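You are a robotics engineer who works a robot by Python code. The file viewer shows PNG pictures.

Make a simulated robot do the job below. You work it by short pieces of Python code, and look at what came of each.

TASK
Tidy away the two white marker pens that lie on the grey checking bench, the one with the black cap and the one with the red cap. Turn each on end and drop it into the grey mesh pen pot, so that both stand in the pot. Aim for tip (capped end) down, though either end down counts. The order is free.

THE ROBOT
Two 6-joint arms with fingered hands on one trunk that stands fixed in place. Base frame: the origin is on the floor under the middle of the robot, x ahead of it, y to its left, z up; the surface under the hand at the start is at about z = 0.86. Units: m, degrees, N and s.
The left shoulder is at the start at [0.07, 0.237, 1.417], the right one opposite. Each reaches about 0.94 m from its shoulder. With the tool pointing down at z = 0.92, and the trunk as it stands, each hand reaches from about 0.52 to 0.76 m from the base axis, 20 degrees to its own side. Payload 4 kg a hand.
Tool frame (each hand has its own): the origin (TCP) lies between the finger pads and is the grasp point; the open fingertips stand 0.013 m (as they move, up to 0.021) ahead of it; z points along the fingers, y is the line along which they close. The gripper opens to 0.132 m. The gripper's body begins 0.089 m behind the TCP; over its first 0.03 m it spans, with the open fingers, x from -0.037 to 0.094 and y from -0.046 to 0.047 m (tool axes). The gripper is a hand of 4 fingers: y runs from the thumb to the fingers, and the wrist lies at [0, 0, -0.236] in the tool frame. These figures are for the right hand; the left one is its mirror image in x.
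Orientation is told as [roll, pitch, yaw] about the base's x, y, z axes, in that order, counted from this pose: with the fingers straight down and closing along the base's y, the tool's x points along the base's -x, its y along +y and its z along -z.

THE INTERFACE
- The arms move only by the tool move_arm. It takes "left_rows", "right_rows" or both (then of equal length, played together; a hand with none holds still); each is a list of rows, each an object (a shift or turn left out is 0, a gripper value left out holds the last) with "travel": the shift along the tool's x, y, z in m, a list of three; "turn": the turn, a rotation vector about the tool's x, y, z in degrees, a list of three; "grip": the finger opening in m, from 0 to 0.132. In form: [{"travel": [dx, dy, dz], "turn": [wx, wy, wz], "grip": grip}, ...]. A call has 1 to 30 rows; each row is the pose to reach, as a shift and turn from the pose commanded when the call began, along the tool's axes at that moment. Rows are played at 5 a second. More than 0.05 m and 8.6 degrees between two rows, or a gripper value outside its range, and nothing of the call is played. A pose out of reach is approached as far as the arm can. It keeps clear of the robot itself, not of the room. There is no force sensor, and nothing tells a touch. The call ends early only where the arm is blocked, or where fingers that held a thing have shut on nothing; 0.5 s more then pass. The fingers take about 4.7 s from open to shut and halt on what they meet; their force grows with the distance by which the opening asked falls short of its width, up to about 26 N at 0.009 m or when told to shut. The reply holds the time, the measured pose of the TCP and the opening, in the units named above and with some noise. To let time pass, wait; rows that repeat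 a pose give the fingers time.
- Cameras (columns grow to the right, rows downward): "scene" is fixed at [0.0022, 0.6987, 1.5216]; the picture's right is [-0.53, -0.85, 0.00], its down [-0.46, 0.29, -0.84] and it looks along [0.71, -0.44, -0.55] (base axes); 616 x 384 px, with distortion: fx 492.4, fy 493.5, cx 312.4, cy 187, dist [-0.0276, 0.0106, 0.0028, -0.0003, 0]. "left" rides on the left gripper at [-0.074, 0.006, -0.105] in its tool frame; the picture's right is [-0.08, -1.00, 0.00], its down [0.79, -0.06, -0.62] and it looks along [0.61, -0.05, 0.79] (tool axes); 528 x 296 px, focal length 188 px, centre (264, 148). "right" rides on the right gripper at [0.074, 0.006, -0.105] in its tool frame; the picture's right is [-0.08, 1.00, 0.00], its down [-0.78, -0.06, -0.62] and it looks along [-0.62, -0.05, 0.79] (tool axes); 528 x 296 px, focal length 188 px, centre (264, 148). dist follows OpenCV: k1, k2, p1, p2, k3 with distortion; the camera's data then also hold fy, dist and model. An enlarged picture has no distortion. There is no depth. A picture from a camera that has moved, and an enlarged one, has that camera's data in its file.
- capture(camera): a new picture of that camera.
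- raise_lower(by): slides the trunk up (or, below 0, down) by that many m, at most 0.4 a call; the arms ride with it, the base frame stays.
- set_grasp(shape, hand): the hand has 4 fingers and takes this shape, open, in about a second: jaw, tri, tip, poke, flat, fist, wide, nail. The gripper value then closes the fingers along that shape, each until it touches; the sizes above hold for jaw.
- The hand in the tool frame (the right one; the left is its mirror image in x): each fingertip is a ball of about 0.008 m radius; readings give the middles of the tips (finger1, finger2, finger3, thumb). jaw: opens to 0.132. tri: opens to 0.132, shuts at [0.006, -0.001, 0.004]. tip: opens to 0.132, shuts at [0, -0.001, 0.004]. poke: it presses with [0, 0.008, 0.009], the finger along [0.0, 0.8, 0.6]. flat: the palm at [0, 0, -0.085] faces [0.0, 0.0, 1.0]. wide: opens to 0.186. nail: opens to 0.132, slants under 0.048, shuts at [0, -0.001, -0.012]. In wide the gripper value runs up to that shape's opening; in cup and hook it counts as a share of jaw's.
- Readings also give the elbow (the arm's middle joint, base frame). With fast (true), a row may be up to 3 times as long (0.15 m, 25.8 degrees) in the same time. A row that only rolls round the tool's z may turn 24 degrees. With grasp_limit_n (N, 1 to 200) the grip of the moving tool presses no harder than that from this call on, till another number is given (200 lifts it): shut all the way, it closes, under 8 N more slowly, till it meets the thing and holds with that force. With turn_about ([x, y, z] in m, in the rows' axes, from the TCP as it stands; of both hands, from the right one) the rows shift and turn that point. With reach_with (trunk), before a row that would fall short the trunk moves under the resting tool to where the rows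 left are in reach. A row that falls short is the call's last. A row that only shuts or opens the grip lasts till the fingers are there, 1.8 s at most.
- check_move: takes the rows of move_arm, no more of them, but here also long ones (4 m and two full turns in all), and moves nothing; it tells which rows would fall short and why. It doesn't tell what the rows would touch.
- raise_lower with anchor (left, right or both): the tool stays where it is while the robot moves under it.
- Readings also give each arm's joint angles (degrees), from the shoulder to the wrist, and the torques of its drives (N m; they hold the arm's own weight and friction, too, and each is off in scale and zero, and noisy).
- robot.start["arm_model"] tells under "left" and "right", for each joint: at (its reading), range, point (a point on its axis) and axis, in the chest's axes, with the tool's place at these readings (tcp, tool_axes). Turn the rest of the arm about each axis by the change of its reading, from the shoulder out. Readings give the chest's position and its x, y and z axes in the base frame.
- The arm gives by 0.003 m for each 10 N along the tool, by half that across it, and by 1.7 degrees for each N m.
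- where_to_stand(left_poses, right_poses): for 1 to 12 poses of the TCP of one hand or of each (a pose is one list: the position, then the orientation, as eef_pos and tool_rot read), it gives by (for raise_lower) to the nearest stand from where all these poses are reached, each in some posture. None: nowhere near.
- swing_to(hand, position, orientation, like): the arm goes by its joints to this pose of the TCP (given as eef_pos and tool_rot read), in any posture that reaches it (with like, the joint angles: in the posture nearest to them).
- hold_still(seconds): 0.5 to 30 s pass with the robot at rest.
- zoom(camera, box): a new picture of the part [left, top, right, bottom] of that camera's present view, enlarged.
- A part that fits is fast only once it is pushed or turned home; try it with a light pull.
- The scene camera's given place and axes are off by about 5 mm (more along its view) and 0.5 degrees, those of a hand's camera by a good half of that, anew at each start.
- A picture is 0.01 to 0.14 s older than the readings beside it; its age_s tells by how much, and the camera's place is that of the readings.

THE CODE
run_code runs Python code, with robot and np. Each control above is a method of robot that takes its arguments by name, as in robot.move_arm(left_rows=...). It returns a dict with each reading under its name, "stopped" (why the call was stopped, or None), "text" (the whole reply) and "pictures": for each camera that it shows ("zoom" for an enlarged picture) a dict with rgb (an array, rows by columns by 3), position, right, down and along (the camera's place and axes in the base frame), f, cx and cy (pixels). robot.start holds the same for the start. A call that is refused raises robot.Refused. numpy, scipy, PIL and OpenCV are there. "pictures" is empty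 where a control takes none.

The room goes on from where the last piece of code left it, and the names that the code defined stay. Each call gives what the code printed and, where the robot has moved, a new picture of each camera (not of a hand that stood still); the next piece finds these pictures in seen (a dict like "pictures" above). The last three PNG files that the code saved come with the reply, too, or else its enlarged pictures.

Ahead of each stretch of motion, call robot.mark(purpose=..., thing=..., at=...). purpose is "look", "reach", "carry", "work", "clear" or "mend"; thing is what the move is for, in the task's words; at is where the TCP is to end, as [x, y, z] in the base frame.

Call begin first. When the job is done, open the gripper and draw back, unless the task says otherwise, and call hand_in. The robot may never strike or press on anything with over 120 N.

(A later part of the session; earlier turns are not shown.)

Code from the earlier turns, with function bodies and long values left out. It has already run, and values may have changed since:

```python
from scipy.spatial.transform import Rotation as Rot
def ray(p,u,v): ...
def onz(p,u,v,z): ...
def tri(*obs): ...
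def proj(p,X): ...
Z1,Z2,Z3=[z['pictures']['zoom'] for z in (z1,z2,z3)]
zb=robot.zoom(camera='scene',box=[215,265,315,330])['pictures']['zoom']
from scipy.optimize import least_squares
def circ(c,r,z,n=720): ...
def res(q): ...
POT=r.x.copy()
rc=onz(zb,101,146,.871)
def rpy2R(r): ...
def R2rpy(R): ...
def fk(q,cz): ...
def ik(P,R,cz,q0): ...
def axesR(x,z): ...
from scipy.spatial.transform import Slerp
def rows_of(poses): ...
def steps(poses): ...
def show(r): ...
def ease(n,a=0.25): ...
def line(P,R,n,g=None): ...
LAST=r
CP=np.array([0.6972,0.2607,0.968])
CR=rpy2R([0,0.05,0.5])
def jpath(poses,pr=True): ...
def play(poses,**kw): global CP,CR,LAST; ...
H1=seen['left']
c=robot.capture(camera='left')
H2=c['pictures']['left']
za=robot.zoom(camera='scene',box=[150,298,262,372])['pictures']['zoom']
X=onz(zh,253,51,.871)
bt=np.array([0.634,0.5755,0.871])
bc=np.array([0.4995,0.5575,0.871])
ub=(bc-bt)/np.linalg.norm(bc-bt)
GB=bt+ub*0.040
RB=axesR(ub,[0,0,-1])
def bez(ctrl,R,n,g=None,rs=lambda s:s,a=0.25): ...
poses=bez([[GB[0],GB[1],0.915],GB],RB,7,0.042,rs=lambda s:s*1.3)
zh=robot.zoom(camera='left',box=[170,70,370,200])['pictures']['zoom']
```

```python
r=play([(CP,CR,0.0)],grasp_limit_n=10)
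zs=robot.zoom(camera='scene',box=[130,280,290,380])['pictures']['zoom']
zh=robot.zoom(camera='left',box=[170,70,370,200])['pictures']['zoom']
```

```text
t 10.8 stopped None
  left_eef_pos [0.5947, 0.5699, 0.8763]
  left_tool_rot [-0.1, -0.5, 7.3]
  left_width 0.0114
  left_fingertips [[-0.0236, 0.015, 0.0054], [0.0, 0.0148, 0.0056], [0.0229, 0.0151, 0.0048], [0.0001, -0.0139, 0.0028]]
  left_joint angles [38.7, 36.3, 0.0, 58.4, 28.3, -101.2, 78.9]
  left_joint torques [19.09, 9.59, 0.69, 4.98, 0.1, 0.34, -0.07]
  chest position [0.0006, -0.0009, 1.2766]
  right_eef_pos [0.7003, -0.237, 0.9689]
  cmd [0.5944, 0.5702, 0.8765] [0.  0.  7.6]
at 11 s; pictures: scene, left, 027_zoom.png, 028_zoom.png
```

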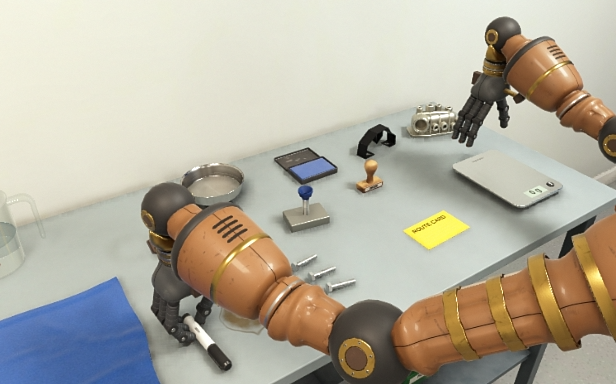

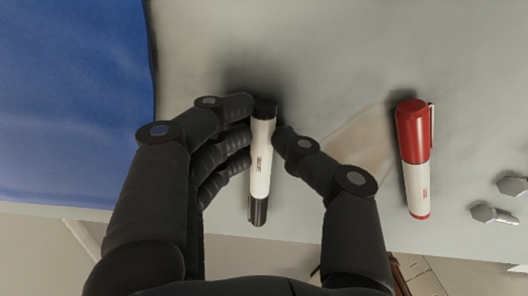

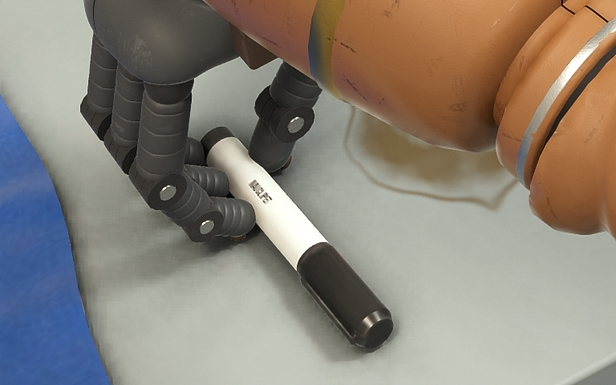

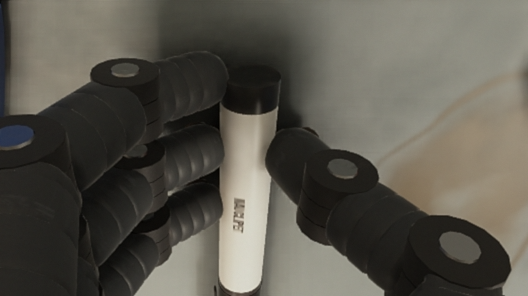

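```python
def tool(X,r=None):
    r=r or LAST;return rpy2R(r['left_tool_rot']).T@(np.array(X)-r['left_eef_pos'])
X,e=tri((zs,217,141),(zh,253,77));print(X,e,tool(X))
X,e=tri((zs,316,262),(zh,239,299));print(X,e,tool(X))
print('diam',57/zh['f']*((onz(zh,253,77,.870)-zh['position'])@zh['along']))
Rm=rpy2R(LAST['left_tool_rot'])
for f in LAST['left_fingertips']:
    W=np.array(LAST['left_eef_pos'])+Rm@f;print(W,proj(zh,W),proj(zs,W))
def dropR(az,pitch,sg=1):
    a,p=np.radians([az,pitch]);return axesR([0,0,-sg],[np.cos(a)*np.cos(p),np.sin(a)*np.cos(p),-np.sin(p)])
RD=dropR(22,9)
tip_t=np.array([0.096,0,0.006])
PA=np.r_[POT[:2],0.985]-RD@tip_t
print(PA)
poses=bez([CP+[0,0,0.13],[0.68,0.55,1.10],PA],RD,18,None,rs=lambda s:np.interp(s,[0,0.08,0.2,1],[0,0,0.09,1]))
jpath(poses)
for P,R,g in poses:print((P+R@tip_t).round(3),end=' ')
print(robot.check_move(left_rows=rows_of(poses))['text'])
```

```text
[0.6167 0.5729 0.8699] [0.0015191104259811366, 0.0015191104259809768] [-0.0221  0.0002  0.0066]
[0.5253 0.5606 0.8767] [1.3182526306145692e-05, 1.3182526306094718e-05] [ 0.07   -0.0004 -0.0011]
diam 0.01616004697621681
[0.6163 0.5878 0.8711] [205.7116  71.655 ] [181.5674 154.8674]
[0.5929 0.5846 0.8707] [205.2095 142.0989] [206.6861 187.5108]
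[0.5701 0.582  0.8713] [203.1376 198.9199] [230.5939 219.3868]
[0.5964 0.5561 0.8735] [296.923 153.494] [264.7245 151.1105]
[0.8282 0.5266 1.0808]
[0.594 0.57  0.88 ] [  39.2   36.1   58.1   27.8 -101.9   79. ] err 0.0000 step 0.003 0.0
[0.595 0.57  0.888] [  39.6   36.4   58.9   28.  -103.    79.3] err 0.0000 step 0.009 0.0
[0.596 0.57  0.903] [  40.5   36.8   59.9   28.1 -104.9   79.5] err 0.0000 step 0.015 0.0
[0.598 0.569 0.924] [  38.9   38.4   65.2   30.6 -105.2   82.2] err 0.0000 step 0.021 3.2
[0.604 0.568 0.949] [  37.4   40.3   71.    33.4 -104.5   85.5] err 0.0000 step 0.026 4.6
[0.614 0.566 0.975] [  34.7   42.8   77.9   36.5 -101.1   90.1] err 0.0000 step 0.027 6.9
[0.626 0.563 0.998] [ 32.8  44.7  83.2  37.9 -96.8  94.2] err 0.0000 step 0.027 6.9
[0.642 0.56  1.02 ] [ 31.6  45.5  87.   37.5 -92.   97.5] err 0.0000 step 0.027 6.9
[0.66  0.556 1.039] [ 30.9  45.3  89.6  35.4 -86.9 100.1] err 0.0000 step 0.027 6.9
[0.682 0.552 1.054] [ 30.7  44.   91.   31.8 -81.4 102.2] err 0.0000 step 0.027 6.9
[0.705 0.548 1.067] [ 30.8  41.6  91.2  27.1 -75.2 103.7] err 0.0000 step 0.027 6.9
[0.73  0.543 1.075] [ 31.1  38.5  90.1  21.5 -68.2 105. ] err 0.0000 step 0.027 6.9
[0.756 0.539 1.081] [ 31.6  34.9  87.8  15.3 -60.1 106.3] err 0.0000 step 0.027 6.9
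[0.781 0.534 1.083] [ 32.5  31.2  84.1   8.8 -51.2 108.2] err 0.0000 step 0.026 6.7
[0.802 0.531 1.083] [ 33.5  28.2  80.    2.9 -43.3 110.6] err 0.0000 step 0.021 5.4
[0.817 0.528 1.082] [ 34.5  26.1  76.3  -2.1 -37.2 113.3] err 0.0000 step 0.015 3.8
[0.825 0.527 1.081] [ 35.3  24.9  73.8  -5.6 -33.4 115.5] err 0.0000 step 0.009 2.3
[0.828 0.527 1.081] [ 35.5  24.5  72.9  -6.9 -32.1 116.4] err 0.0000 step 0.003 0.8
[0.499 0.557 0.874] [0.499 0.557 0.882] [0.5   0.557 0.897] [0.504 0.556 0.913] [0.511 0.554 0.931] [0.523 0.551 0.945] [0.54  0.548 0.958] [0.561 0.544 0.969] [0.586 0.541 0.979] [0.615 0.538 0.986] [0.647 0.534 0.991] [0.682 0.531 0.993] [0.718 0.529 0.993] [0.753 0.526 0.991] [0.782 0.525 0.989] [0.803 0.524 0.987] [0.816 0.523 0.985] [0.82  0.523 0.985] every row is in reach
left fingertips at the last pose, as now bent (base frame): [[0.83, 0.544, 1.104], [0.827, 0.543, 1.081], [0.824, 0.541, 1.058], [0.836, 0.515, 1.081]]
at 11 s; pictures: scene
```

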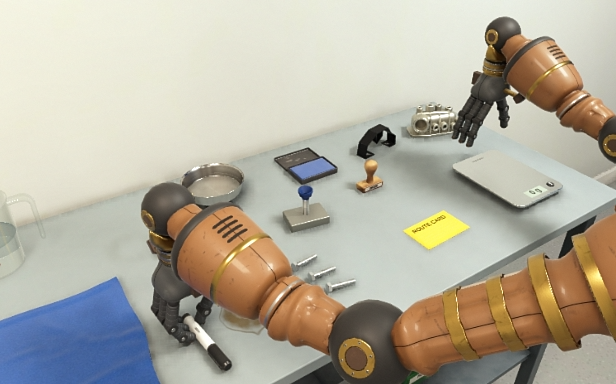

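```python
zh2=robot.zoom(camera='left',box=[215,85,305,140])['pictures']['zoom']
zs2=robot.zoom(camera='scene',box=[145,300,255,374])['pictures']['zoom']
zh3=robot.zoom(camera='left',box=[140,85,400,235])['pictures']['zoom']
print(tool(onz(zh,253,77,.870)),tool(onz(zs,217,141,.870)),tool(onz(zs,377,334,.871)))
```

```text
[-0.0226  0.0017  0.0065] [-0.0219 -0.0013  0.0065] [ 0.1125 -0.0035  0.0043]
at 11 s; pictures: 032_zoom.png, 033_zoom.png, 034_zoom.png
```

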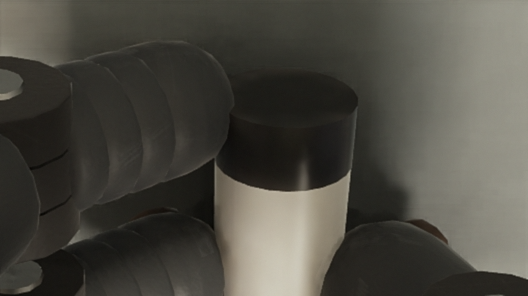

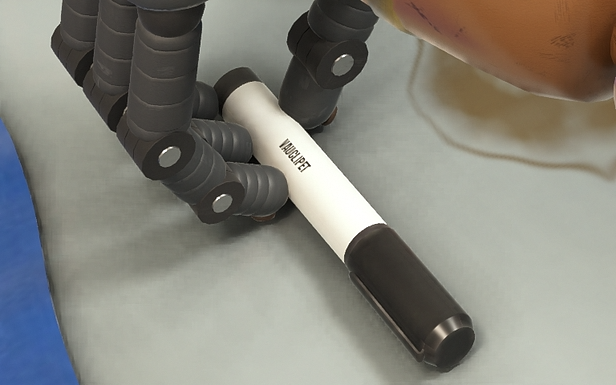

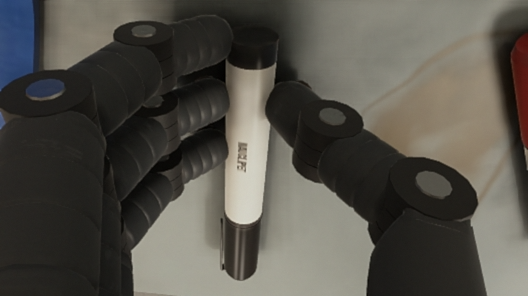

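```python
tip_t=np.array([0.113,0,0.005])
PA=np.r_[POT[:2],0.982]-RD@tip_t
robot.mark(purpose='carry',thing='white marker pen with the black cap',at=[float(PA[0]),float(PA[1]),1.0])
r=play(line(CP+[0,0,0.035],CR,4))
zs2=robot.zoom(camera='scene',box=[130,280,260,370])['pictures']['zoom']
zh3=robot.zoom(camera='left',box=[140,85,400,235])['pictures']['zoom']
```

```text
t 12.0 stopped None
  left_eef_pos [0.595, 0.5696, 0.9119]
  left_tool_rot [-0.1, -0.6, 7.3]
  left_width 0.0113
  left_fingertips [[-0.0236, 0.015, 0.0054], [0.0, 0.0148, 0.0056], [0.0228, 0.0138, 0.0053], [0.0005, -0.0149, 0.003]]
  left_joint angles [40.2, 37.4, 0.0, 61.5, 29.1, -105.6, 79.8]
  left_joint torques [19.51, 9.67, 0.69, 4.97, 0.02, 0.25, -0.12]
  chest position [0.0009, -0.0002, 1.2763]
  right_eef_pos [0.7004, -0.237, 0.9689]
  cmd [0.5944, 0.5702, 0.9115] [0.  0.  7.6]
at 12 s; pictures: scene, left, 036_zoom.png, 037_zoom.png
```

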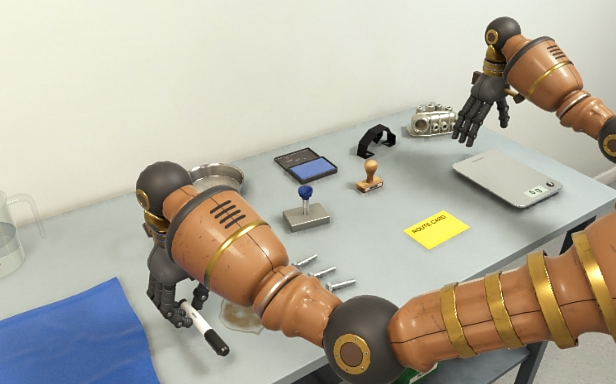

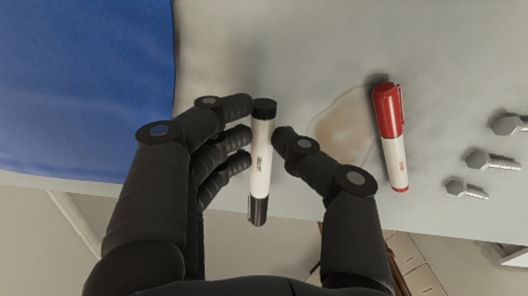

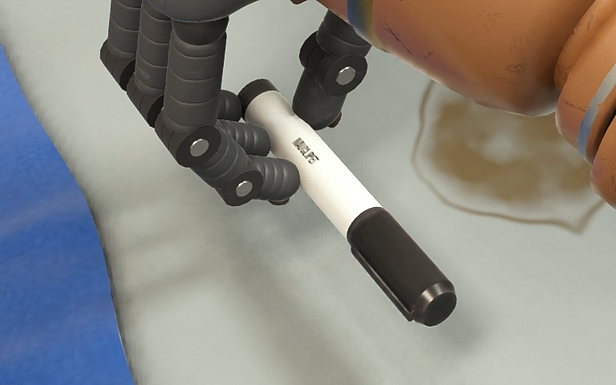

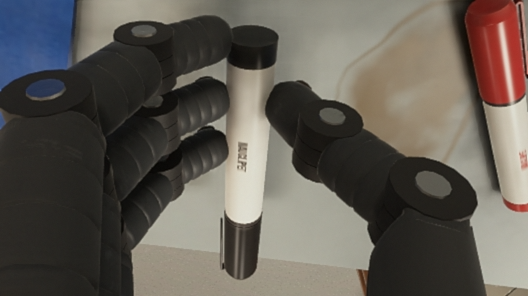

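```python
RD=dropR(22,6)
PA=np.r_[POT[:2],0.982]-RD@tip_t
poses=bez([CP+[0.01,0,0.10],[0.69,0.55,1.115],PA],RD,16,None)
Q=jpath(poses)
tips=np.array([P+R@tip_t for P,R,g in poses]);print(tips.round(3))
assert Q[:,5].min()>-113 and steps(poses)[:,1].max()<8.5
r=play(poses)
zc2=robot.zoom(camera='scene',box=[50,110,290,265])['pictures']['zoom']
zh3=robot.zoom(camera='left',box=[140,140,400,290])['pictures']['zoom']
```

```text
[0.595 0.57  0.915] [  40.    37.6   62.4   29.3 -105.8   80.6] err 0.0000 step 0.004 0.9
[0.596 0.57  0.925] [  38.2   38.9   66.3   31.4 -105.2   82.6] err 0.0000 step 0.011 2.7
[0.6   0.57  0.943] [  35.8   41.    71.9   34.5 -103.6   86. ] err 0.0000 step 0.017 4.4
[0.607 0.568 0.966] [  33.1   43.6   78.3   37.6 -100.4   90.2] err 0.0000 step 0.024 6.2
[0.619 0.566 0.991] [ 31.   45.9  83.9  39.4 -96.   94.5] err 0.0000 step 0.028 7.1
[0.633 0.563 1.015] [ 29.5  47.3  88.2  39.4 -91.   98.2] err 0.0000 step 0.028 7.1
[0.651 0.56  1.036] [ 28.7  47.5  91.2  37.6 -85.9 101.2] err 0.0000 step 0.028 7.1
[0.671 0.555 1.055] [ 28.5  46.6  93.   34.1 -80.6 103.6] err 0.0000 step 0.028 7.1
[0.694 0.551 1.071] [ 28.7  44.4  93.6  29.2 -74.8 105.3] err 0.0000 step 0.028 7.1
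[0.718 0.546 1.083] [ 29.3  41.2  92.9  23.4 -68.3 106.5] err 0.0000 step 0.028 7.1
[0.744 0.541 1.092] [ 30.   37.3  90.8  16.8 -60.8 107.7] err 0.0000 step 0.028 7.1
[0.771 0.536 1.096] [ 31.1  33.   87.2   9.7 -51.9 109.3] err 0.0000 step 0.028 7.1
[0.795 0.531 1.097] [ 32.4  29.3  82.6   2.7 -43.  111.8] err 0.0000 step 0.024 6.2
[0.813 0.528 1.097] [ 33.7  26.7  78.3  -3.3 -36.1 114.9] err 0.0000 step 0.017 4.4
[0.823 0.526 1.095] [ 34.6  25.2  75.3  -7.7 -31.8 117.7] err 0.0000 step 0.010 2.6
[0.826 0.526 1.095] [ 34.9  24.7  74.2  -9.4 -30.3 118.8] err 0.0000 step 0.003 0.9
[[0.483 0.555 0.908]
 [0.485 0.554 0.914]
 [0.49  0.553 0.922]
 [0.5   0.551 0.934]
 [0.517 0.548 0.946]
 [0.538 0.545 0.957]
 [0.563 0.542 0.967]
 [0.592 0.539 0.976]
 [0.625 0.535 0.982]
 [0.661 0.532 0.987]
 [0.699 0.529 0.989]
 [0.739 0.527 0.988]
 [0.774 0.525 0.986]
 [0.8   0.524 0.984]
 [0.815 0.523 0.983]
 [0.82  0.523 0.982]]
t 16.3 stopped None
  left_eef_pos [0.8264, 0.5273, 1.0969]
  left_tool_rot [-0.1, -84.3, 22.1]
  left_width 0.0099
  left_fingertips [[-0.0234, 0.0137, 0.0045], [-0.0004, 0.0142, 0.0046], [0.0228, 0.0138, 0.0053], [0.0006, -0.0147, 0.0034]]
  left_joint angles [34.7, 25.0, 0.0, 74.6, -8.9, -30.1, 118.8]
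  left_joint torques [21.23, 7.29, 0.73, 6.31, -0.08, 1.36, -0.17]
  chest position [0.0008, -0.0002, 1.2763]
  right_eef_pos [0.7004, -0.2369, 0.969]
  cmd [0.8261, 0.5257, 1.0949] [ -0. -84.  22.]
at 16 s; pictures: scene, left, 040_zoom.png, 041_zoom.png
```

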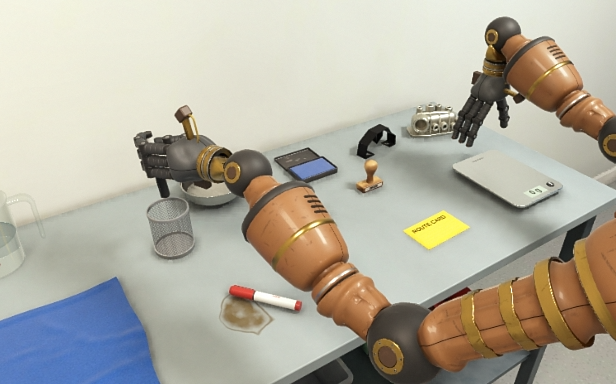

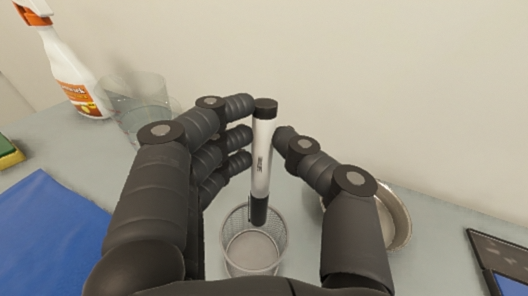

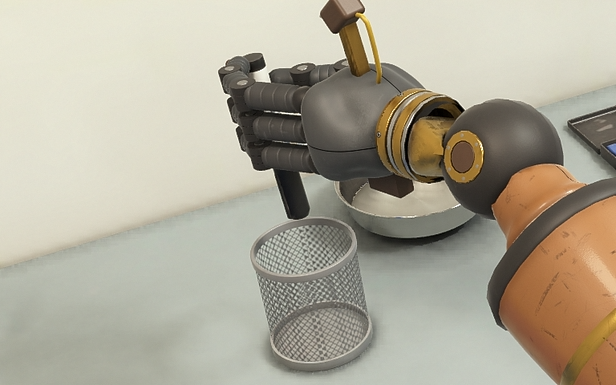

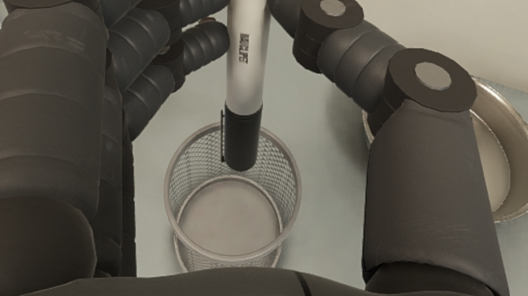

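```python
pts=[(164,195),(170,163),(190,135),(218,123),(270,130),(292,155),(302,190),(294,225),(270,251),(232,262),(195,251),(172,226)]
W=np.array([onz(zh3,u,v,0.957)[:2] for u,v in pts])
s=least_squares(lambda q:np.hypot(*(W-q[:2]).T)-q[2],[.82,.52,.04]);print(s.x,np.abs(s.fun).max())
X,e=tri((zc2,299,215),(zh3,241,162));print(X,e,tool(X))
print(proj(zc2,[POT[0],POT[1],.957]))
```

```text
[0.819  0.5237 0.0408] 0.0007092719658707766
[0.8193 0.5215 0.9859] [0.0006568448491821538, 0.0006568448491820737] [ 0.1113 -0.0027  0.0023]
[303.4799 245.4772]
at 16 s; pictures: none, as the robot has not moved
```

```python
PC=np.array([0.8194,0.5235]);tip_t=np.array([0.112,-0.002,0.003])
RD2=dropR(22,12)
PD=np.r_[PC,0]-RD2@tip_t;PD[2]=0.996
poses=line(PD,RD2,7);jpath(poses);print(PD+RD2@tip_t)
robot.mark(purpose='carry',thing='white marker pen with the black cap',at=PD.tolist())
r=play(poses)
zc2=robot.zoom(camera='scene',box=[90,150,270,270])['pictures']['zoom']
zh3=robot.zoom(camera='left',box=[140,85,400,235])['pictures']['zoom']
```

```text
[0.827 0.526 1.09 ] [ 34.9  24.6  73.6  -9.4 -30.  118.9] err 0.0000 step 0.005 0.3
[0.829 0.527 1.074] [ 34.8  24.2  71.8  -9.6 -28.9 119. ] err 0.0000 step 0.016 1.0
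[0.831 0.529 1.055] [ 34.8  23.8  69.5  -9.9 -27.7 119.1] err 0.0000 step 0.019 1.1
[0.833 0.53  1.036] [ 34.9  23.3  66.9 -10.2 -26.3 119.2] err 0.0000 step 0.019 1.1
[0.835 0.531 1.017] [ 35.2  22.8  64.1 -10.5 -24.8 119.3] err 0.0000 step 0.019 1.1
[0.837 0.533 1.001] [ 35.6  22.4  61.6 -10.8 -23.5 119.3] err 0.0000 step 0.016 1.0
[0.838 0.533 0.996] [ 35.8  22.3  60.7 -10.9 -23.1 119.4] err 0.0000 step 0.005 0.3
[0.8194 0.5235 0.8858]
t 17.9 stopped None
  left_eef_pos [0.8387, 0.5336, 0.9973]
  left_tool_rot [-0.5, -78.2, 22.3]
  left_width 0.0099
  left_fingertips [[-0.0234, 0.0137, 0.0045], [-0.0004, 0.0142, 0.0046], [0.0228, 0.0138, 0.0053], [0.0006, -0.0147, 0.0034]]
  left_joint angles [35.9, 22.5, 0.0, 60.6, -10.2, -22.7, 118.9]
  left_joint torques [21.77, 6.85, 0.68, 6.85, -0.09, 1.16, -0.04]
  chest position [0.0011, -0.0003, 1.2763]
  right_eef_pos [0.7005, -0.237, 0.9687]
  cmd [0.8375, 0.533, 0.996] [  0. -78.  22.]
at 18 s; pictures: scene, left, 044_zoom.png, 045_zoom.png
```

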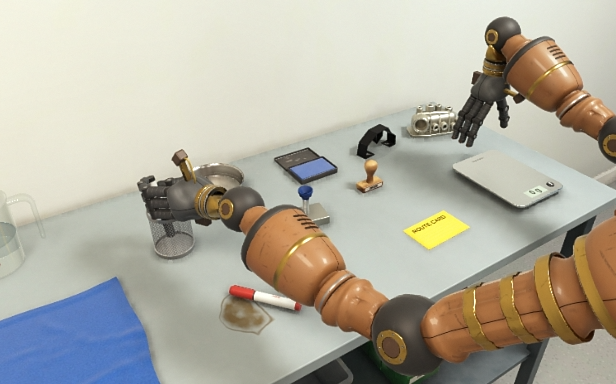

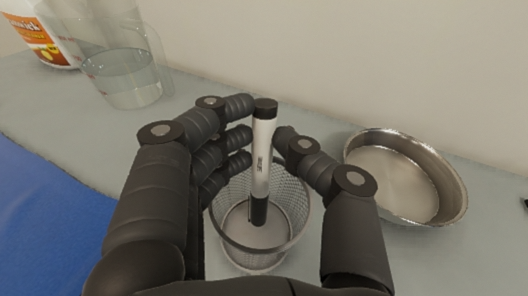

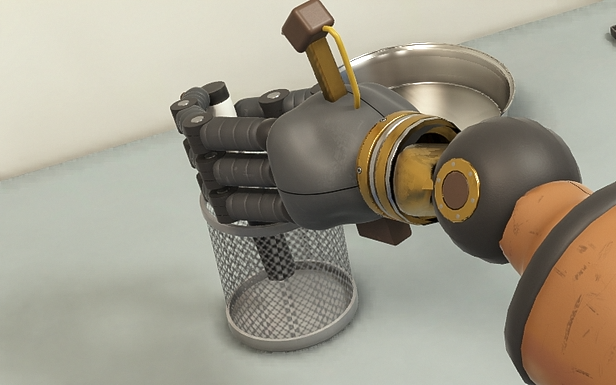

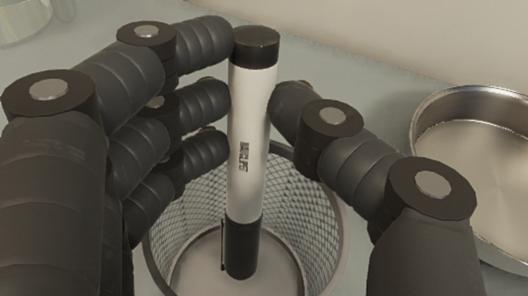

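```python
robot.mark(purpose='clear',thing='white marker pen with the black cap',at=PD.tolist())
r=play([(CP,CR,0.044)])
zc2=robot.zoom(camera='scene',box=[90,150,270,270])['pictures']['zoom']
zb=robot.zoom(camera='scene',box=[215,265,315,330])['pictures']['zoom']
```

```text
t 19.3 stopped None
  left_eef_pos [0.8384, 0.5338, 0.9978]
  left_tool_rot [-0.5, -78.2, 22.3]
  left_width 0.0434
  left_fingertips [[-0.0229, 0.0308, 0.0063], [-0.0001, 0.0303, 0.0056], [0.0226, 0.03, 0.005], [0.0003, -0.0324, 0.0033]]
  left_joint angles [35.8, 22.5, 0.0, 60.7, -10.1, -22.8, 118.8]
  left_joint torques [21.13, 6.65, 0.69, 6.61, -0.11, 1.25, -0.08]
  chest position [0.0009, -0.0002, 1.2763]
  right_eef_pos [0.7004, -0.2369, 0.9689]
  cmd [0.8375, 0.533, 0.996] [  0. -78.  22.]
at 19 s; pictures: scene, left, 048_zoom.png, 049_zoom.png
```

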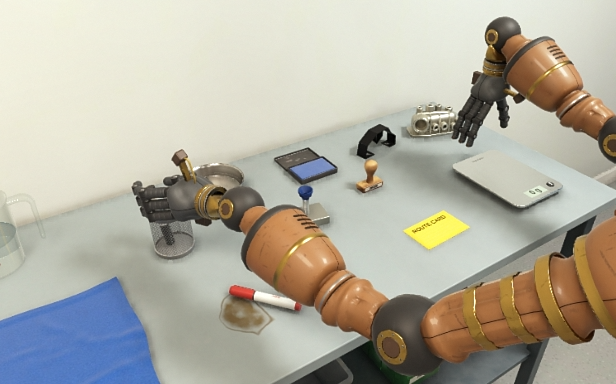

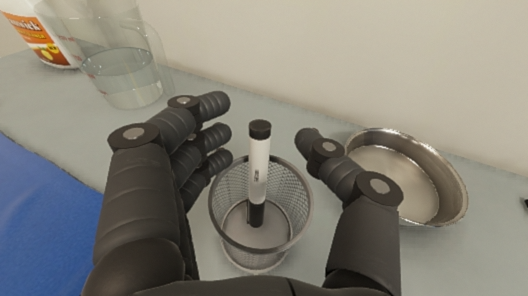

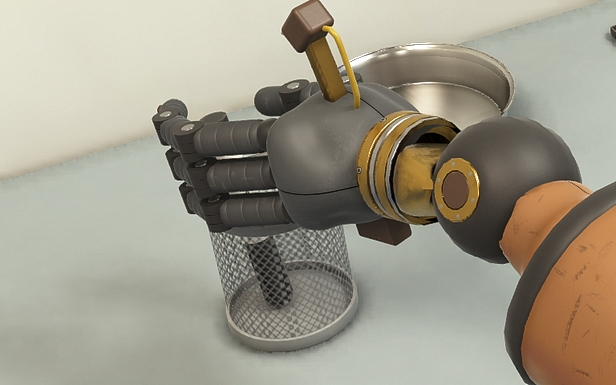

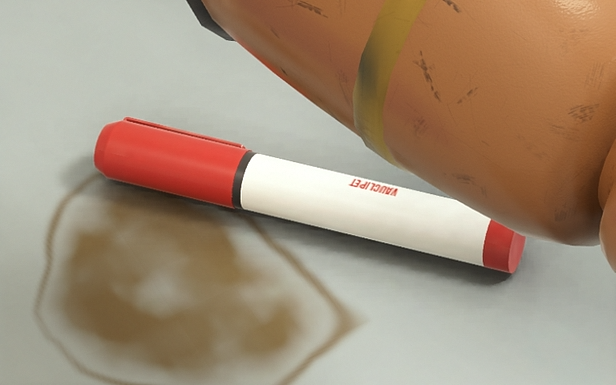

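```python
rt=np.array([0.5318,0.3922,0.871]);rc=np.array([0.6347,0.4802,0.871]);ur=(rc-rt)/np.linalg.norm(rc-rt)
GR=rt+ur*0.034;GR[2]=0.876
RR=axesR(-ur,[0,0,-1])
for up in (0.05,0.07):
    cz=1.2763+up
    for dz in (0,0.04):
        q,e=ik(GR+[0,0,dz],RR,cz,[26,26,0,85,25,-110,128]);print(up,dz,q.round(1),round(e,4))
    for az in (22,30,38):
      for pt in (2,6):
        q,e=ik(np.r_[PC-[.012,.005],0.998],dropR(az,pt,-1),cz,[30,20,0,55,-30,-20,-40]);print(' drop',az,pt,q.round(1),round(e,4))
print(GR,R2rpy(RR))
H=seen['left']
print('black bottom',tri((zc2,280,300),(H,255,220)))
print('black tail',onz(H,260,125,0.995))
```

```text
0.05 0 [  22.7   24.7    0.    84.1   23.8 -107.3  127.9] 0.0
0.05 0.04 [  24.6   26.2    0.    87.8   25.7 -112.6  129.5] 0.0
 drop 22 2 [ 27.9  20.2   0.   59.1 -68.9 -11.8  -3. ] 0.0
 drop 22 6 [ 27.8  20.7   0.   61.8 -41.2 -14.3 -30. ] 0.0
 drop 30 2 [ 29.8  16.8   0.   57.7 -73.4 -21.1  -1.4] 0.0
 drop 30 6 [ 29.7  17.2   0.   60.5 -56.1 -22.8 -18.1] 0.0
 drop 38 2 [ 32.9  13.5   0.   53.8 -78.9 -30.1   1.4] 0.0
 drop 38 6 [ 32.8  13.9   0.   56.8 -66.  -31.1 -10.8] 0.0
0.07 0 [  22.    23.9    0.    81.9   22.9 -104.5  127.1] 0.0
0.07 0.04 [  23.5   25.5    0.    86.    24.8 -110.   128.7] 0.0
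 drop 22 2 [ 28.6  19.5   0.   54.9 -87.2 -11.3  14.9] 0.0
 drop 22 6 [ 28.3  20.    0.   58.  -53.3 -12.2 -18.3] 0.0
 drop 30 2 [ 30.5  16.2   0.   53.4 -83.6 -20.6   8.8] 0.0
 drop 30 6 [ 30.2  16.7   0.   56.6 -64.4 -21.2  -9.7] 0.0
 drop 38 2 [ 33.8  13.    0.   49.2 -86.  -29.7   9.1] 0.0
 drop 38 6 [ 33.3  13.4   0.   52.7 -72.4 -29.9  -4. ] 0.0
[0.5576 0.4143 0.876 ] [ 0.     0.    40.537]
black bottom (array([0.8297, 0.5294, 0.8645]), [0.0015624889866883735, 0.0015624889866883472])
black tail [0.8538 0.5432 0.995 ]
at 19 s; pictures: none, as the robot has not moved
```

```python
robot.mark(purpose='clear',thing='white marker pen with the black cap',at=(PD+[0,0,0.05]).tolist())
r=robot.raise_lower(by=0.05);CP=CP+[0,0,0.05];LAST=r;show(r)
poses=bez([[0.70,0.475,1.05],[0.575,0.42,0.97],GR+[0,0,0.032]],RR,15,0.042)
Q=jpath(poses)
assert Q[:,5].min()>-113 and steps(poses)[:,1].max()<8.5
robot.mark(purpose='reach',thing='white marker pen with the red cap',at=GR.tolist())
r=play(poses)
zs=robot.zoom(camera='scene',box=[200,245,340,335])['pictures']['zoom']
zh=robot.zoom(camera='left',box=[130,30,400,190])['pictures']['zoom']
```

```text
t 20.5 stopped None
  left_eef_pos [0.8381, 0.5322, 1.0456]
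  left_tool_rot [-0.5, -78.2, 22.3]
  left_width 0.0436
  left_fingertips [[-0.0229, 0.0308, 0.0063], [-0.0001, 0.0303, 0.0056], [0.0226, 0.03, 0.005], [0.0003, -0.0324, 0.0033]]
  left_joint angles [35.7, 22.4, 0.0, 60.6, -10.4, -22.6, 119.1]
  left_joint torques [21.78, 7.82, 1.03, 6.84, -0.01, 1.14, -0.1]
  chest position [0.001, 0.0006, 1.3276]
  right_eef_pos [0.7, -0.2362, 1.0189]
  cmd [0.8375, 0.533, 1.046] [  0. -78.  22.]
[0.834 0.531 1.046] [ 35.1  22.4  62.2  -9.9 -24.9 118.9] err 0.0000 step 0.004 1.0
[0.822 0.526 1.046] [ 33.4  22.8  66.8  -7.2 -30.6 117.6] err 0.0000 step 0.012 2.8
[0.803 0.518 1.045] [ 31.2  23.5  73.3  -4.  -39.5 116.8] err 0.0000 step 0.021 4.7
[0.777 0.507 1.042] [ 29.   24.3  80.4  -0.7 -50.8 116.7] err 0.0000 step 0.029 6.6
[0.748 0.495 1.037] [ 27.5  25.1  86.2   2.3 -61.8 117.4] err 0.0000 step 0.031 7.1
[0.721 0.483 1.03 ] [ 26.6  25.7  90.5   5.1 -71.8 118.5] err 0.0000 step 0.031 7.1
[0.693 0.472 1.021] [ 26.   26.2  93.5   7.9 -80.8 119.9] err 0.0000 step 0.031 7.1
[0.667 0.46  1.009] [ 25.5  26.6  95.5  10.7 -88.8 121.5] err 0.0000 step 0.031 7.1
[0.641 0.449 0.995] [ 25.1  26.8  96.4  13.7 -95.6 123.4] err 0.0000 step 0.031 7.1
[0.616 0.439 0.979] [  24.6   27.    96.4   16.8 -101.4  125.3] err 0.0000 step 0.031 7.1
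[0.594 0.429 0.96 ] [  24.    26.9   95.3   20.  -106.1  127.2] err 0.0000 step 0.031 7.1
[0.575 0.421 0.94 ] [  23.7   26.7   93.    22.7 -109.2  128.6] err 0.0000 step 0.029 6.6
[0.564 0.417 0.923] [  23.6   26.3   90.3   24.3 -110.7  129.2] err 0.0000 step 0.021 4.7
[0.559 0.415 0.912] [  23.9   26.    87.9   25.1 -111.3  129.2] err 0.0000 step 0.012 2.8
[0.558 0.414 0.908] [  24.1   25.8   87.    25.3 -111.4  129.1] err 0.0000 step 0.004 0.9
t 24.0 stopped None
  left_eef_pos [0.5604, 0.4138, 0.9081]
  left_tool_rot [-0.2, -0.2, 40.6]
  left_width 0.0422
  left_fingertips [[-0.0229, 0.0308, 0.0063], [0.0006, 0.0288, 0.0064], [0.0228, 0.0296, 0.0055], [0.0, -0.0307, 0.004]]
  left_joint angles [24.1, 25.9, 0.0, 87.2, 25.5, -111.3, 129.4]
  left_joint torques [17.54, 7.36, 0.58, 5.16, 0.22, 0.2, -0.02]
  chest position [0.0008, 0.0005, 1.3276]
  right_eef_pos [0.7005, -0.2385, 1.0194]
  cmd [0.5576, 0.4143, 0.908] [ 0.   0.  40.5]
at 24 s; pictures: scene, right, left, 053_zoom.png, 054_zoom.png
```

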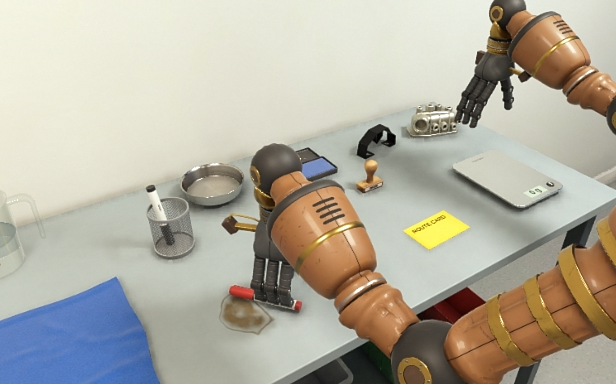

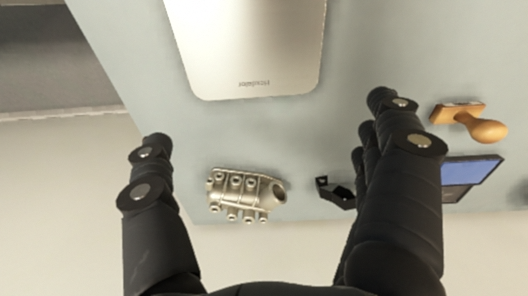

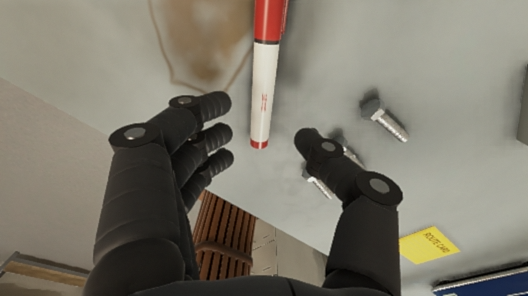

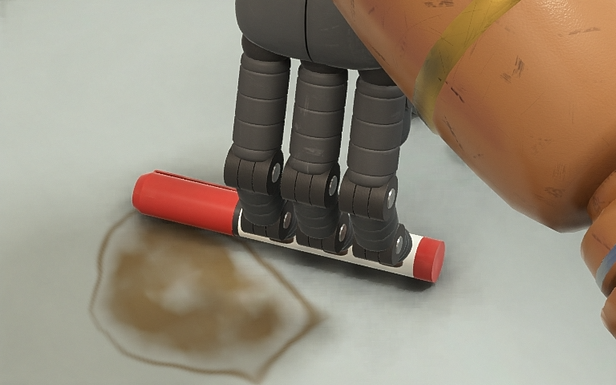

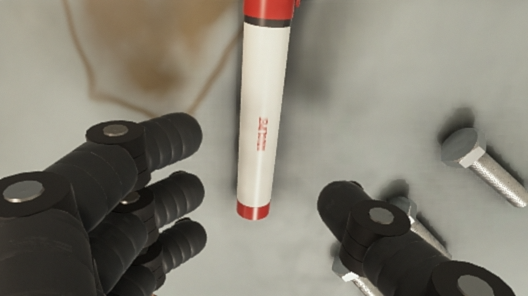

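```python
T1=onz(zh,253,211,.870);M1=onz(zh,267,30,.870);T2=onz(zs,438,261,.871);C2=onz(zs,138,193,.871)
print(T1,M1,T2,C2)
print([ (RR.T@(X-GR)).round(4) for X in (T1,M1,T2,C2)])
assert all(abs((RR.T@(X-GR))[1])<0.004 for X in (T1,M1,T2,C2)) and np.linalg.norm(T2-rt)<0.004
r=play(line(GR,RR,4))
zs=robot.zoom(camera='scene',box=[200,245,340,335])['pictures']['zoom']
zh=robot.zoom(camera='left',box=[130,30,400,190])['pictures']['zoom']
```

```text
[0.5327 0.3926 0.87  ] [0.5967 0.4476 0.87  ] [0.5321 0.3919 0.871 ] [0.6334 0.4806 0.871 ]
[array([ 0.0331, -0.0003,  0.006 ]), array([-0.0513, -0.0001,  0.006 ]), array([ 0.034 , -0.0004,  0.005 ]), array([-0.1006,  0.0012,  0.005 ])]
t 25.1 stopped None
  left_eef_pos [0.5585, 0.4154, 0.8777]
  left_tool_rot [-0.3, -0.2, 40.6]
  left_width 0.0422
  left_fingertips [[-0.0229, 0.0308, 0.0063], [0.0006, 0.0288, 0.0064], [0.0228, 0.0296, 0.0055], [0.0, -0.0307, 0.004]]
  left_joint angles [22.3, 25.1, 0.0, 84.5, 24.4, -107.0, 128.3]
  left_joint torques [16.58, 7.44, 0.5, 5.51, 0.09, 0.4, -0.08]
  chest position [0.0007, 0.0006, 1.3276]
  right_eef_pos [0.7005, -0.2384, 1.0196]
  cmd [0.5576, 0.4143, 0.876] [ 0.   0.  40.5]
at 25 s; pictures: scene, left, 057_zoom.png, 058_zoom.png
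```

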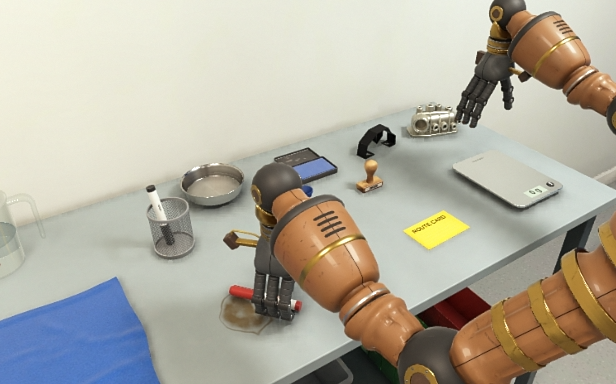

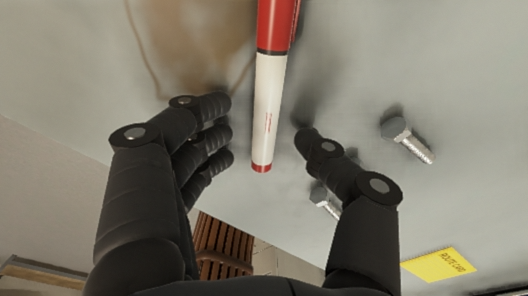

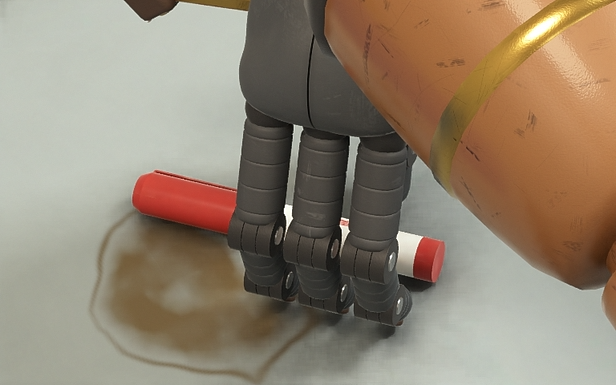

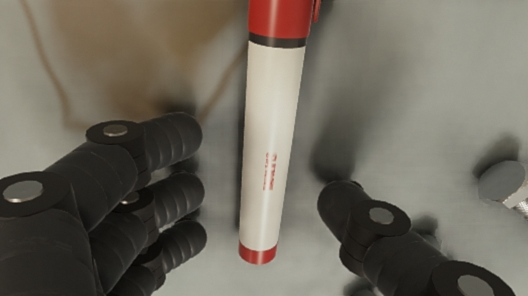

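```python
P=CP+[0,0,-0.0015]
r=play([(P,CR,0.036),(P,CR,0.0)],grasp_limit_n=10)
zs=robot.zoom(camera='scene',box=[200,245,340,335])['pictures']['zoom']
zh=robot.zoom(camera='left',box=[130,30,400,190])['pictures']['zoom']
zp=robot.zoom(camera='scene',box=[105,175,240,265])['pictures']['zoom']
```

```text
t 27.3 stopped None
  left_eef_pos [0.5572, 0.4158, 0.8754]
  left_tool_rot [-0.3, -0.2, 40.6]
  left_width 0.0116
  left_fingertips [[-0.0231, 0.0109, 0.0061], [0.0004, 0.0119, 0.005], [0.0234, 0.0132, 0.005], [0.0002, -0.0178, 0.0032]]
  left_joint angles [22.3, 25.0, 0.0, 84.3, 24.2, -106.8, 128.2]
  left_joint torques [16.54, 7.12, 0.34, 5.47, 0.05, 0.29, -0.12]
  chest position [0.0006, 0.0006, 1.3276]
  right_eef_pos [0.7004, -0.2384, 1.0196]
  cmd [0.5576, 0.4143, 0.8745] [ 0.   0.  40.5]
at 27 s; pictures: scene, left, 061_zoom.png, 062_zoom.png, 063_zoom.png
```

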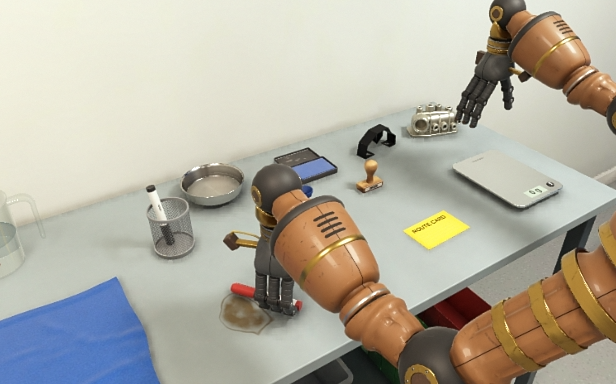

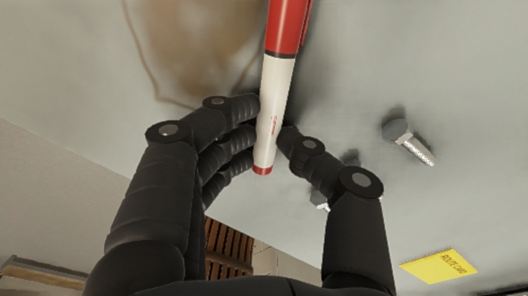

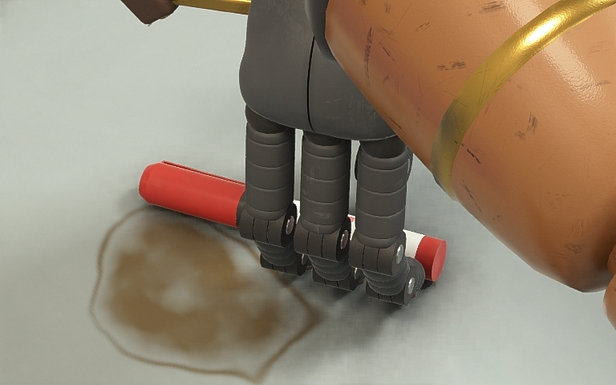

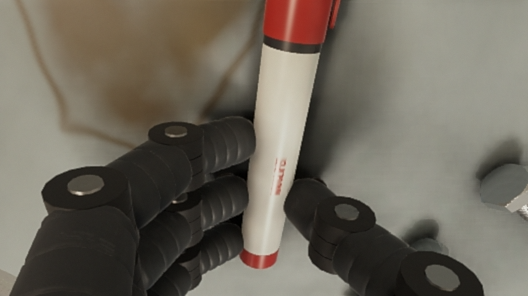

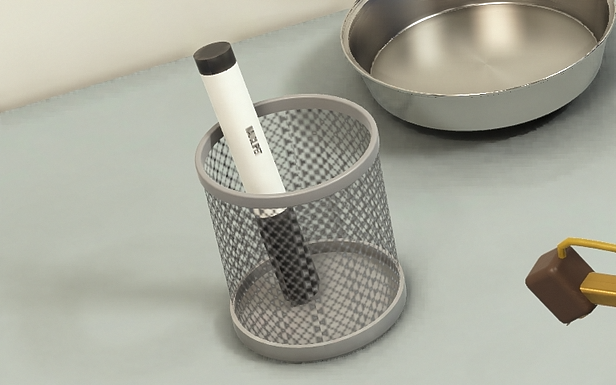

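```python
print('black bottom',onz(zp,303,291,0.866),'tail',onz(zp,212,50,0.994))
print(tool(onz(zs,144,184,.871)),tool(onz(zs,440,260,.871)),tool(onz(zh,259,258,.870)),tool(onz(zh,290,58,.870)))
tip_r=np.array([-0.102,-0.0075,0.005])
AZ=30;RD=dropR(AZ,3,-1)
TP=PC-0.014*np.array([np.cos(np.radians(28)),np.sin(np.radians(28))])
PA=np.r_[TP,0.985]-RD@tip_r
cz=LAST['chest position'][2]
qs,e=ik(CP,CR,cz,LAST['left_joint angles']);qe,e2=ik(PA,RD,cz,[30,18,0,70,-45,-25,-25]);print(qs,qe,e,e2)
def sm(x):x=np.clip(x,0,1);return x*x*(3-2*x)
from math import comb
def carry(n):
    t=np.linspace(0,1,300)
    C=np.array([CP,CP+[0,0,0.12],[0.67,0.455,1.10],PA])
    B=sum(comb(3,i)*((t**i)*(1-t)**(3-i))[:,None]*C[i] for i in range(4))
    z0,z1=CR[:,2],RD[:,2];ax=np.cross(z0,z1);ang=np.arctan2(np.linalg.norm(ax),z0@z1);ax/=np.linalg.norm(ax)
    Rz=(Rot.from_rotvec(ax*ang).as_matrix()@CR).T@RD;roll=np.arctan2(Rz[1,0],Rz[0,0])%(2*np.pi)
    print('roll',np.degrees(roll))
    a=np.interp(t,[0,0.05,0.2,1],[0,0,0.12,1]);b=np.interp(t,[0,0.12,0.25,1],[0,0,0.07,1])
    Rs=[Rot.from_rotvec(ax*ang*ai).as_matrix()@CR@Rot.from_rotvec([0,0,roll*bi]).as_matrix() for ai,bi in zip(a,b)]
    c=[np.hypot(np.linalg.norm(B[i+1]-B[i])/0.03,np.degrees(Rot.from_matrix(Rs[i].T@Rs[i+1]).magnitude())/8) for i in range(299)]
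    L=np.r_[0,np.cumsum(c)];L/=L[-1];sl=Slerp(t,Rot.from_matrix(Rs))
    out=[]
    for s in ease(n,0.1):
        u=float(np.clip(np.interp(s,L,t),0,1));out.append((np.array([np.interp(u,t,B[:,k]) for k in range(3)]),sl(u).as_matrix(),None))
    return out
poses=carry(29);Q=jpath(poses)
for P,R,g in poses:
    tp=P+R@tip_r;cm=P+R@[-0.094,0.006,-0.10]
    print(tp.round(3),'rpot %.3f'%np.linalg.norm(tp[:2]-PC),cm.round(3),'%.3f'%np.linalg.norm(cm[:2]-PC))
print(robot.check_move(left_rows=rows_of(poses))['text'])
```

```text
black bottom [0.8279 0.5276 0.866 ] tail [0.8568 0.5401 0.994 ]
[-0.0998 -0.006   0.0048] [ 0.0352 -0.0025  0.0043] [ 0.035  -0.0013  0.0053] [-0.0489 -0.0045  0.0056]
[  22.5583   24.6081    0.       83.7607   23.6876 -106.894   127.8294] [ 30.6269  18.3338   0.      71.6562 -41.6507 -28.9046 -34.4053] 5.58032664597471e-10 1.2025857536762e-08
roll 190.53703600710753
[0.558 0.414 0.881] [  22.8   24.8   84.4   24.  -107.7  128.1] err 0.0000 step 0.006 0.0
[0.559 0.415 0.897] [  23.2   25.5   86.6   24.4 -109.3  128.8] err 0.0000 step 0.017 1.0
[0.563 0.416 0.92 ] [  22.2   26.4   91.9   23.8 -109.1  129.4] err 0.0000 step 0.023 4.6
[0.569 0.418 0.94 ] [  21.8   27.1   95.6   22.8 -108.7  124.3] err 0.0000 step 0.021 7.3
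[0.576 0.421 0.958] [  21.2   27.6   99.3   21.  -107.1  119.3] err 0.0000 step 0.020 7.6
[0.582 0.423 0.97 ] [  20.8   27.8  101.4   19.5 -105.7  111.9] err 0.0000 step 0.013 8.5
[0.588 0.426 0.98 ] [  20.6   27.9  103.    18.  -104.3  104. ] err 0.0000 step 0.012 8.6
[0.595 0.428 0.99 ] [  20.4   27.9  104.4   16.3 -102.6   96.1] err 0.0000 step 0.012 8.6
[0.602 0.431 1.   ] [  20.2   27.8  105.5   14.5 -100.8   88. ] err 0.0000 step 0.012 8.6
[0.61  0.434 1.009] [ 20.2  27.7 106.3  12.6 -98.8  79.9] err 0.0000 step 0.012 8.6
[0.618 0.437 1.018] [ 20.1  27.4 106.8  10.7 -96.6  71.8] err 0.0000 step 0.013 8.6
[0.627 0.44  1.026] [ 20.1  27.1 107.1   8.7 -94.1  63.6] err 0.0000 step 0.013 8.6
[0.636 0.443 1.035] [ 20.2  26.8 107.1   6.7 -91.5  55.4] err 0.0000 step 0.013 8.6
[0.646 0.447 1.042] [ 20.3  26.3 106.9   4.6 -88.5  47.3] err 0.0000 step 0.013 8.6
[0.656 0.451 1.049] [ 20.4  25.9 106.4   2.6 -85.4  39.3] err 0.0000 step 0.013 8.6
[0.666 0.455 1.056] [ 20.5  25.4 105.6   0.5 -82.   31.3] err 0.0000 step 0.013 8.6
[0.677 0.459 1.062] [ 20.7  24.8 104.6  -1.7 -78.4  23.4] err 0.0000 step 0.013 8.5
[0.689 0.463 1.067] [ 21.   24.2 103.2  -3.9 -74.5  15.7] err 0.0000 step 0.013 8.5
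[0.7   0.468 1.072] [ 21.4  23.7 101.6  -6.1 -70.5   8.2] err 0.0000 step 0.013 8.5
[0.712 0.472 1.076] [ 21.8  23.   99.6  -8.4 -66.2   0.9] err 0.0000 step 0.014 8.5
[0.725 0.477 1.08 ] [ 22.4  22.4  97.3 -10.9 -61.7  -6.1] err 0.0000 step 0.014 8.5
[0.737 0.482 1.083] [ 23.   21.8  94.7 -13.6 -57.  -12.8] err 0.0000 step 0.014 8.5
[0.75  0.487 1.085] [ 23.9  21.2  91.6 -16.6 -52.1 -19. ] err 0.0000 step 0.014 8.4
[0.763 0.492 1.087] [ 24.9  20.5  88.2 -20.1 -47.1 -24.6] err 0.0000 step 0.014 8.4
[0.776 0.497 1.088] [ 26.2  19.9  84.3 -24.3 -42.  -29.4] err 0.0000 step 0.014 8.4
[0.79  0.502 1.088] [ 27.7  19.3  79.8 -29.6 -36.8 -33. ] err 0.0000 step 0.014 8.4
[0.802 0.507 1.088] [ 29.2  18.8  75.5 -35.6 -32.3 -34.6] err 0.0000 step 0.013 7.2
[0.809 0.51  1.087] [ 30.3  18.4  72.6 -40.  -29.7 -34.6] err 0.0000 step 0.008 4.3
[0.811 0.511 1.087] [ 30.6  18.3  71.7 -41.7 -28.9 -34.4] err 0.0000 step 0.003 1.4
[0.64  0.475 0.876] rpot 0.186 [0.625 0.48  0.981] 0.199
[0.641 0.475 0.894] rpot 0.184 [0.625 0.48  0.999] 0.199
[0.646 0.476 0.925] rpot 0.180 [0.623 0.476 1.028] 0.202
[0.658 0.468 0.952] rpot 0.171 [0.628 0.466 1.054] 0.199
[0.668 0.461 0.979] rpot 0.163 [0.632 0.456 1.079] 0.199
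[0.678 0.45  0.996] rpot 0.160 [0.638 0.443 1.094] 0.199
[0.685 0.437 1.01 ] rpot 0.159 [0.642 0.43  1.106] 0.201
[0.692 0.425 1.022] rpot 0.161 [0.645 0.416 1.117] 0.205
[0.697 0.413 1.033] rpot 0.165 [0.648 0.402 1.126] 0.210
[0.701 0.401 1.041] rpot 0.170 [0.649 0.389 1.133] 0.217
[0.705 0.391 1.048] rpot 0.175 [0.65  0.377 1.137] 0.224
[0.708 0.382 1.052] rpot 0.180 [0.65  0.365 1.139] 0.232
[0.71  0.375 1.054] rpot 0.184 [0.65  0.355 1.139] 0.239
[0.712 0.37  1.053] rpot 0.187 [0.65  0.347 1.136] 0.245
[0.714 0.367 1.051] rpot 0.189 [0.65  0.341 1.132] 0.249
[0.717 0.366 1.047] rpot 0.188 [0.65  0.337 1.125] 0.252
[0.72  0.368 1.042] rpot 0.184 [0.651 0.335 1.116] 0.252
[0.724 0.372 1.036] rpot 0.179 [0.653 0.336 1.106] 0.250
[0.729 0.379 1.029] rpot 0.170 [0.656 0.34  1.095] 0.246
[0.735 0.389 1.021] rpot 0.159 [0.66  0.345 1.083] 0.239
[0.741 0.401 1.014] rpot 0.145 [0.665 0.354 1.07 ] 0.230
[0.749 0.415 1.007] rpot 0.130 [0.671 0.364 1.058] 0.218
[0.758 0.43  1.   ] rpot 0.112 [0.678 0.377 1.045] 0.204
[0.768 0.448 0.995] rpot 0.092 [0.686 0.391 1.033] 0.187
[0.778 0.466 0.99 ] rpot 0.070 [0.696 0.407 1.022] 0.170
[0.789 0.486 0.987] rpot 0.048 [0.706 0.425 1.012] 0.150
[0.799 0.503 0.986] rpot 0.029 [0.715 0.44  1.004] 0.133
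[0.805 0.513 0.985] rpot 0.018 [0.721 0.45  1.   ] 0.123
[0.807 0.517 0.985] rpot 0.014 [0.723 0.453 0.998] 0.119
left hand would fall short: row 27 (row 27: the arm is stretched; short by 0.011 m and 264.0 degrees; another posture of the arm reaches the last pose; with reach_with the robot looks for a place from which the rows are in reach)
left fingertips at the last pose, as now bent (base frame): [[0.822, 0.504, 1.065], [0.822, 0.504, 1.088], [0.824, 0.503, 1.111], [0.806, 0.529, 1.088]]
at 27 s; pictures: scene
```

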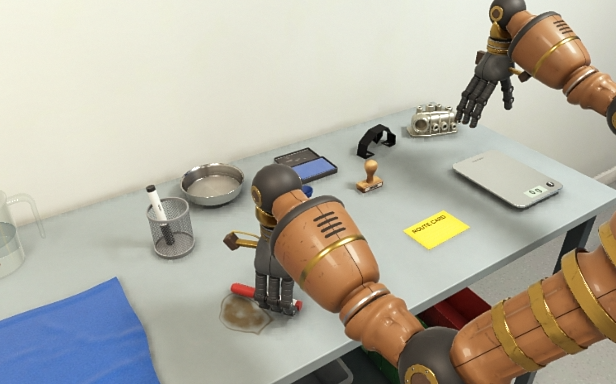

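```python
def rows_of(poses):
    rows=[];prev=np.zeros(3)
    for P,R,g in poses:
        w=Rot.from_matrix(CR.T@R).as_rotvec(degrees=True);n=np.linalg.norm(w)
        if n>90:
            w2=w*(n-360)/n
            if np.linalg.norm(w2-prev)<np.linalg.norm(w-prev):w=w2
        prev=w
        r={'travel':(CR.T@(np.array(P)-CP)).tolist(),'turn':w.tolist()}
        if g is not None:r['grip']=float(g)
        rows.append(r)
    return rows
poses=carry(30);print(steps(poses).max(0))
print([np.round(x['turn']).tolist() for x in rows_of(poses)[-6:]])
print(robot.check_move(left_rows=rows_of(poses))['text'])
```

```text
roll 190.53703600710753
[0.0222 8.3505]
[[-99.0, -33.0, 131.0], [-108.0, -28.0, 134.0], [-116.0, -22.0, 135.0], [-123.0, -17.0, 136.0], [-128.0, -13.0, 136.0], [-129.0, -12.0, 136.0]]
every row is in reach
left fingertips at the last pose, as now bent (base frame): [[0.822, 0.504, 1.065], [0.822, 0.504, 1.088], [0.824, 0.503, 1.111], [0.806, 0.529, 1.088]]
at 27 s; pictures: scene
```

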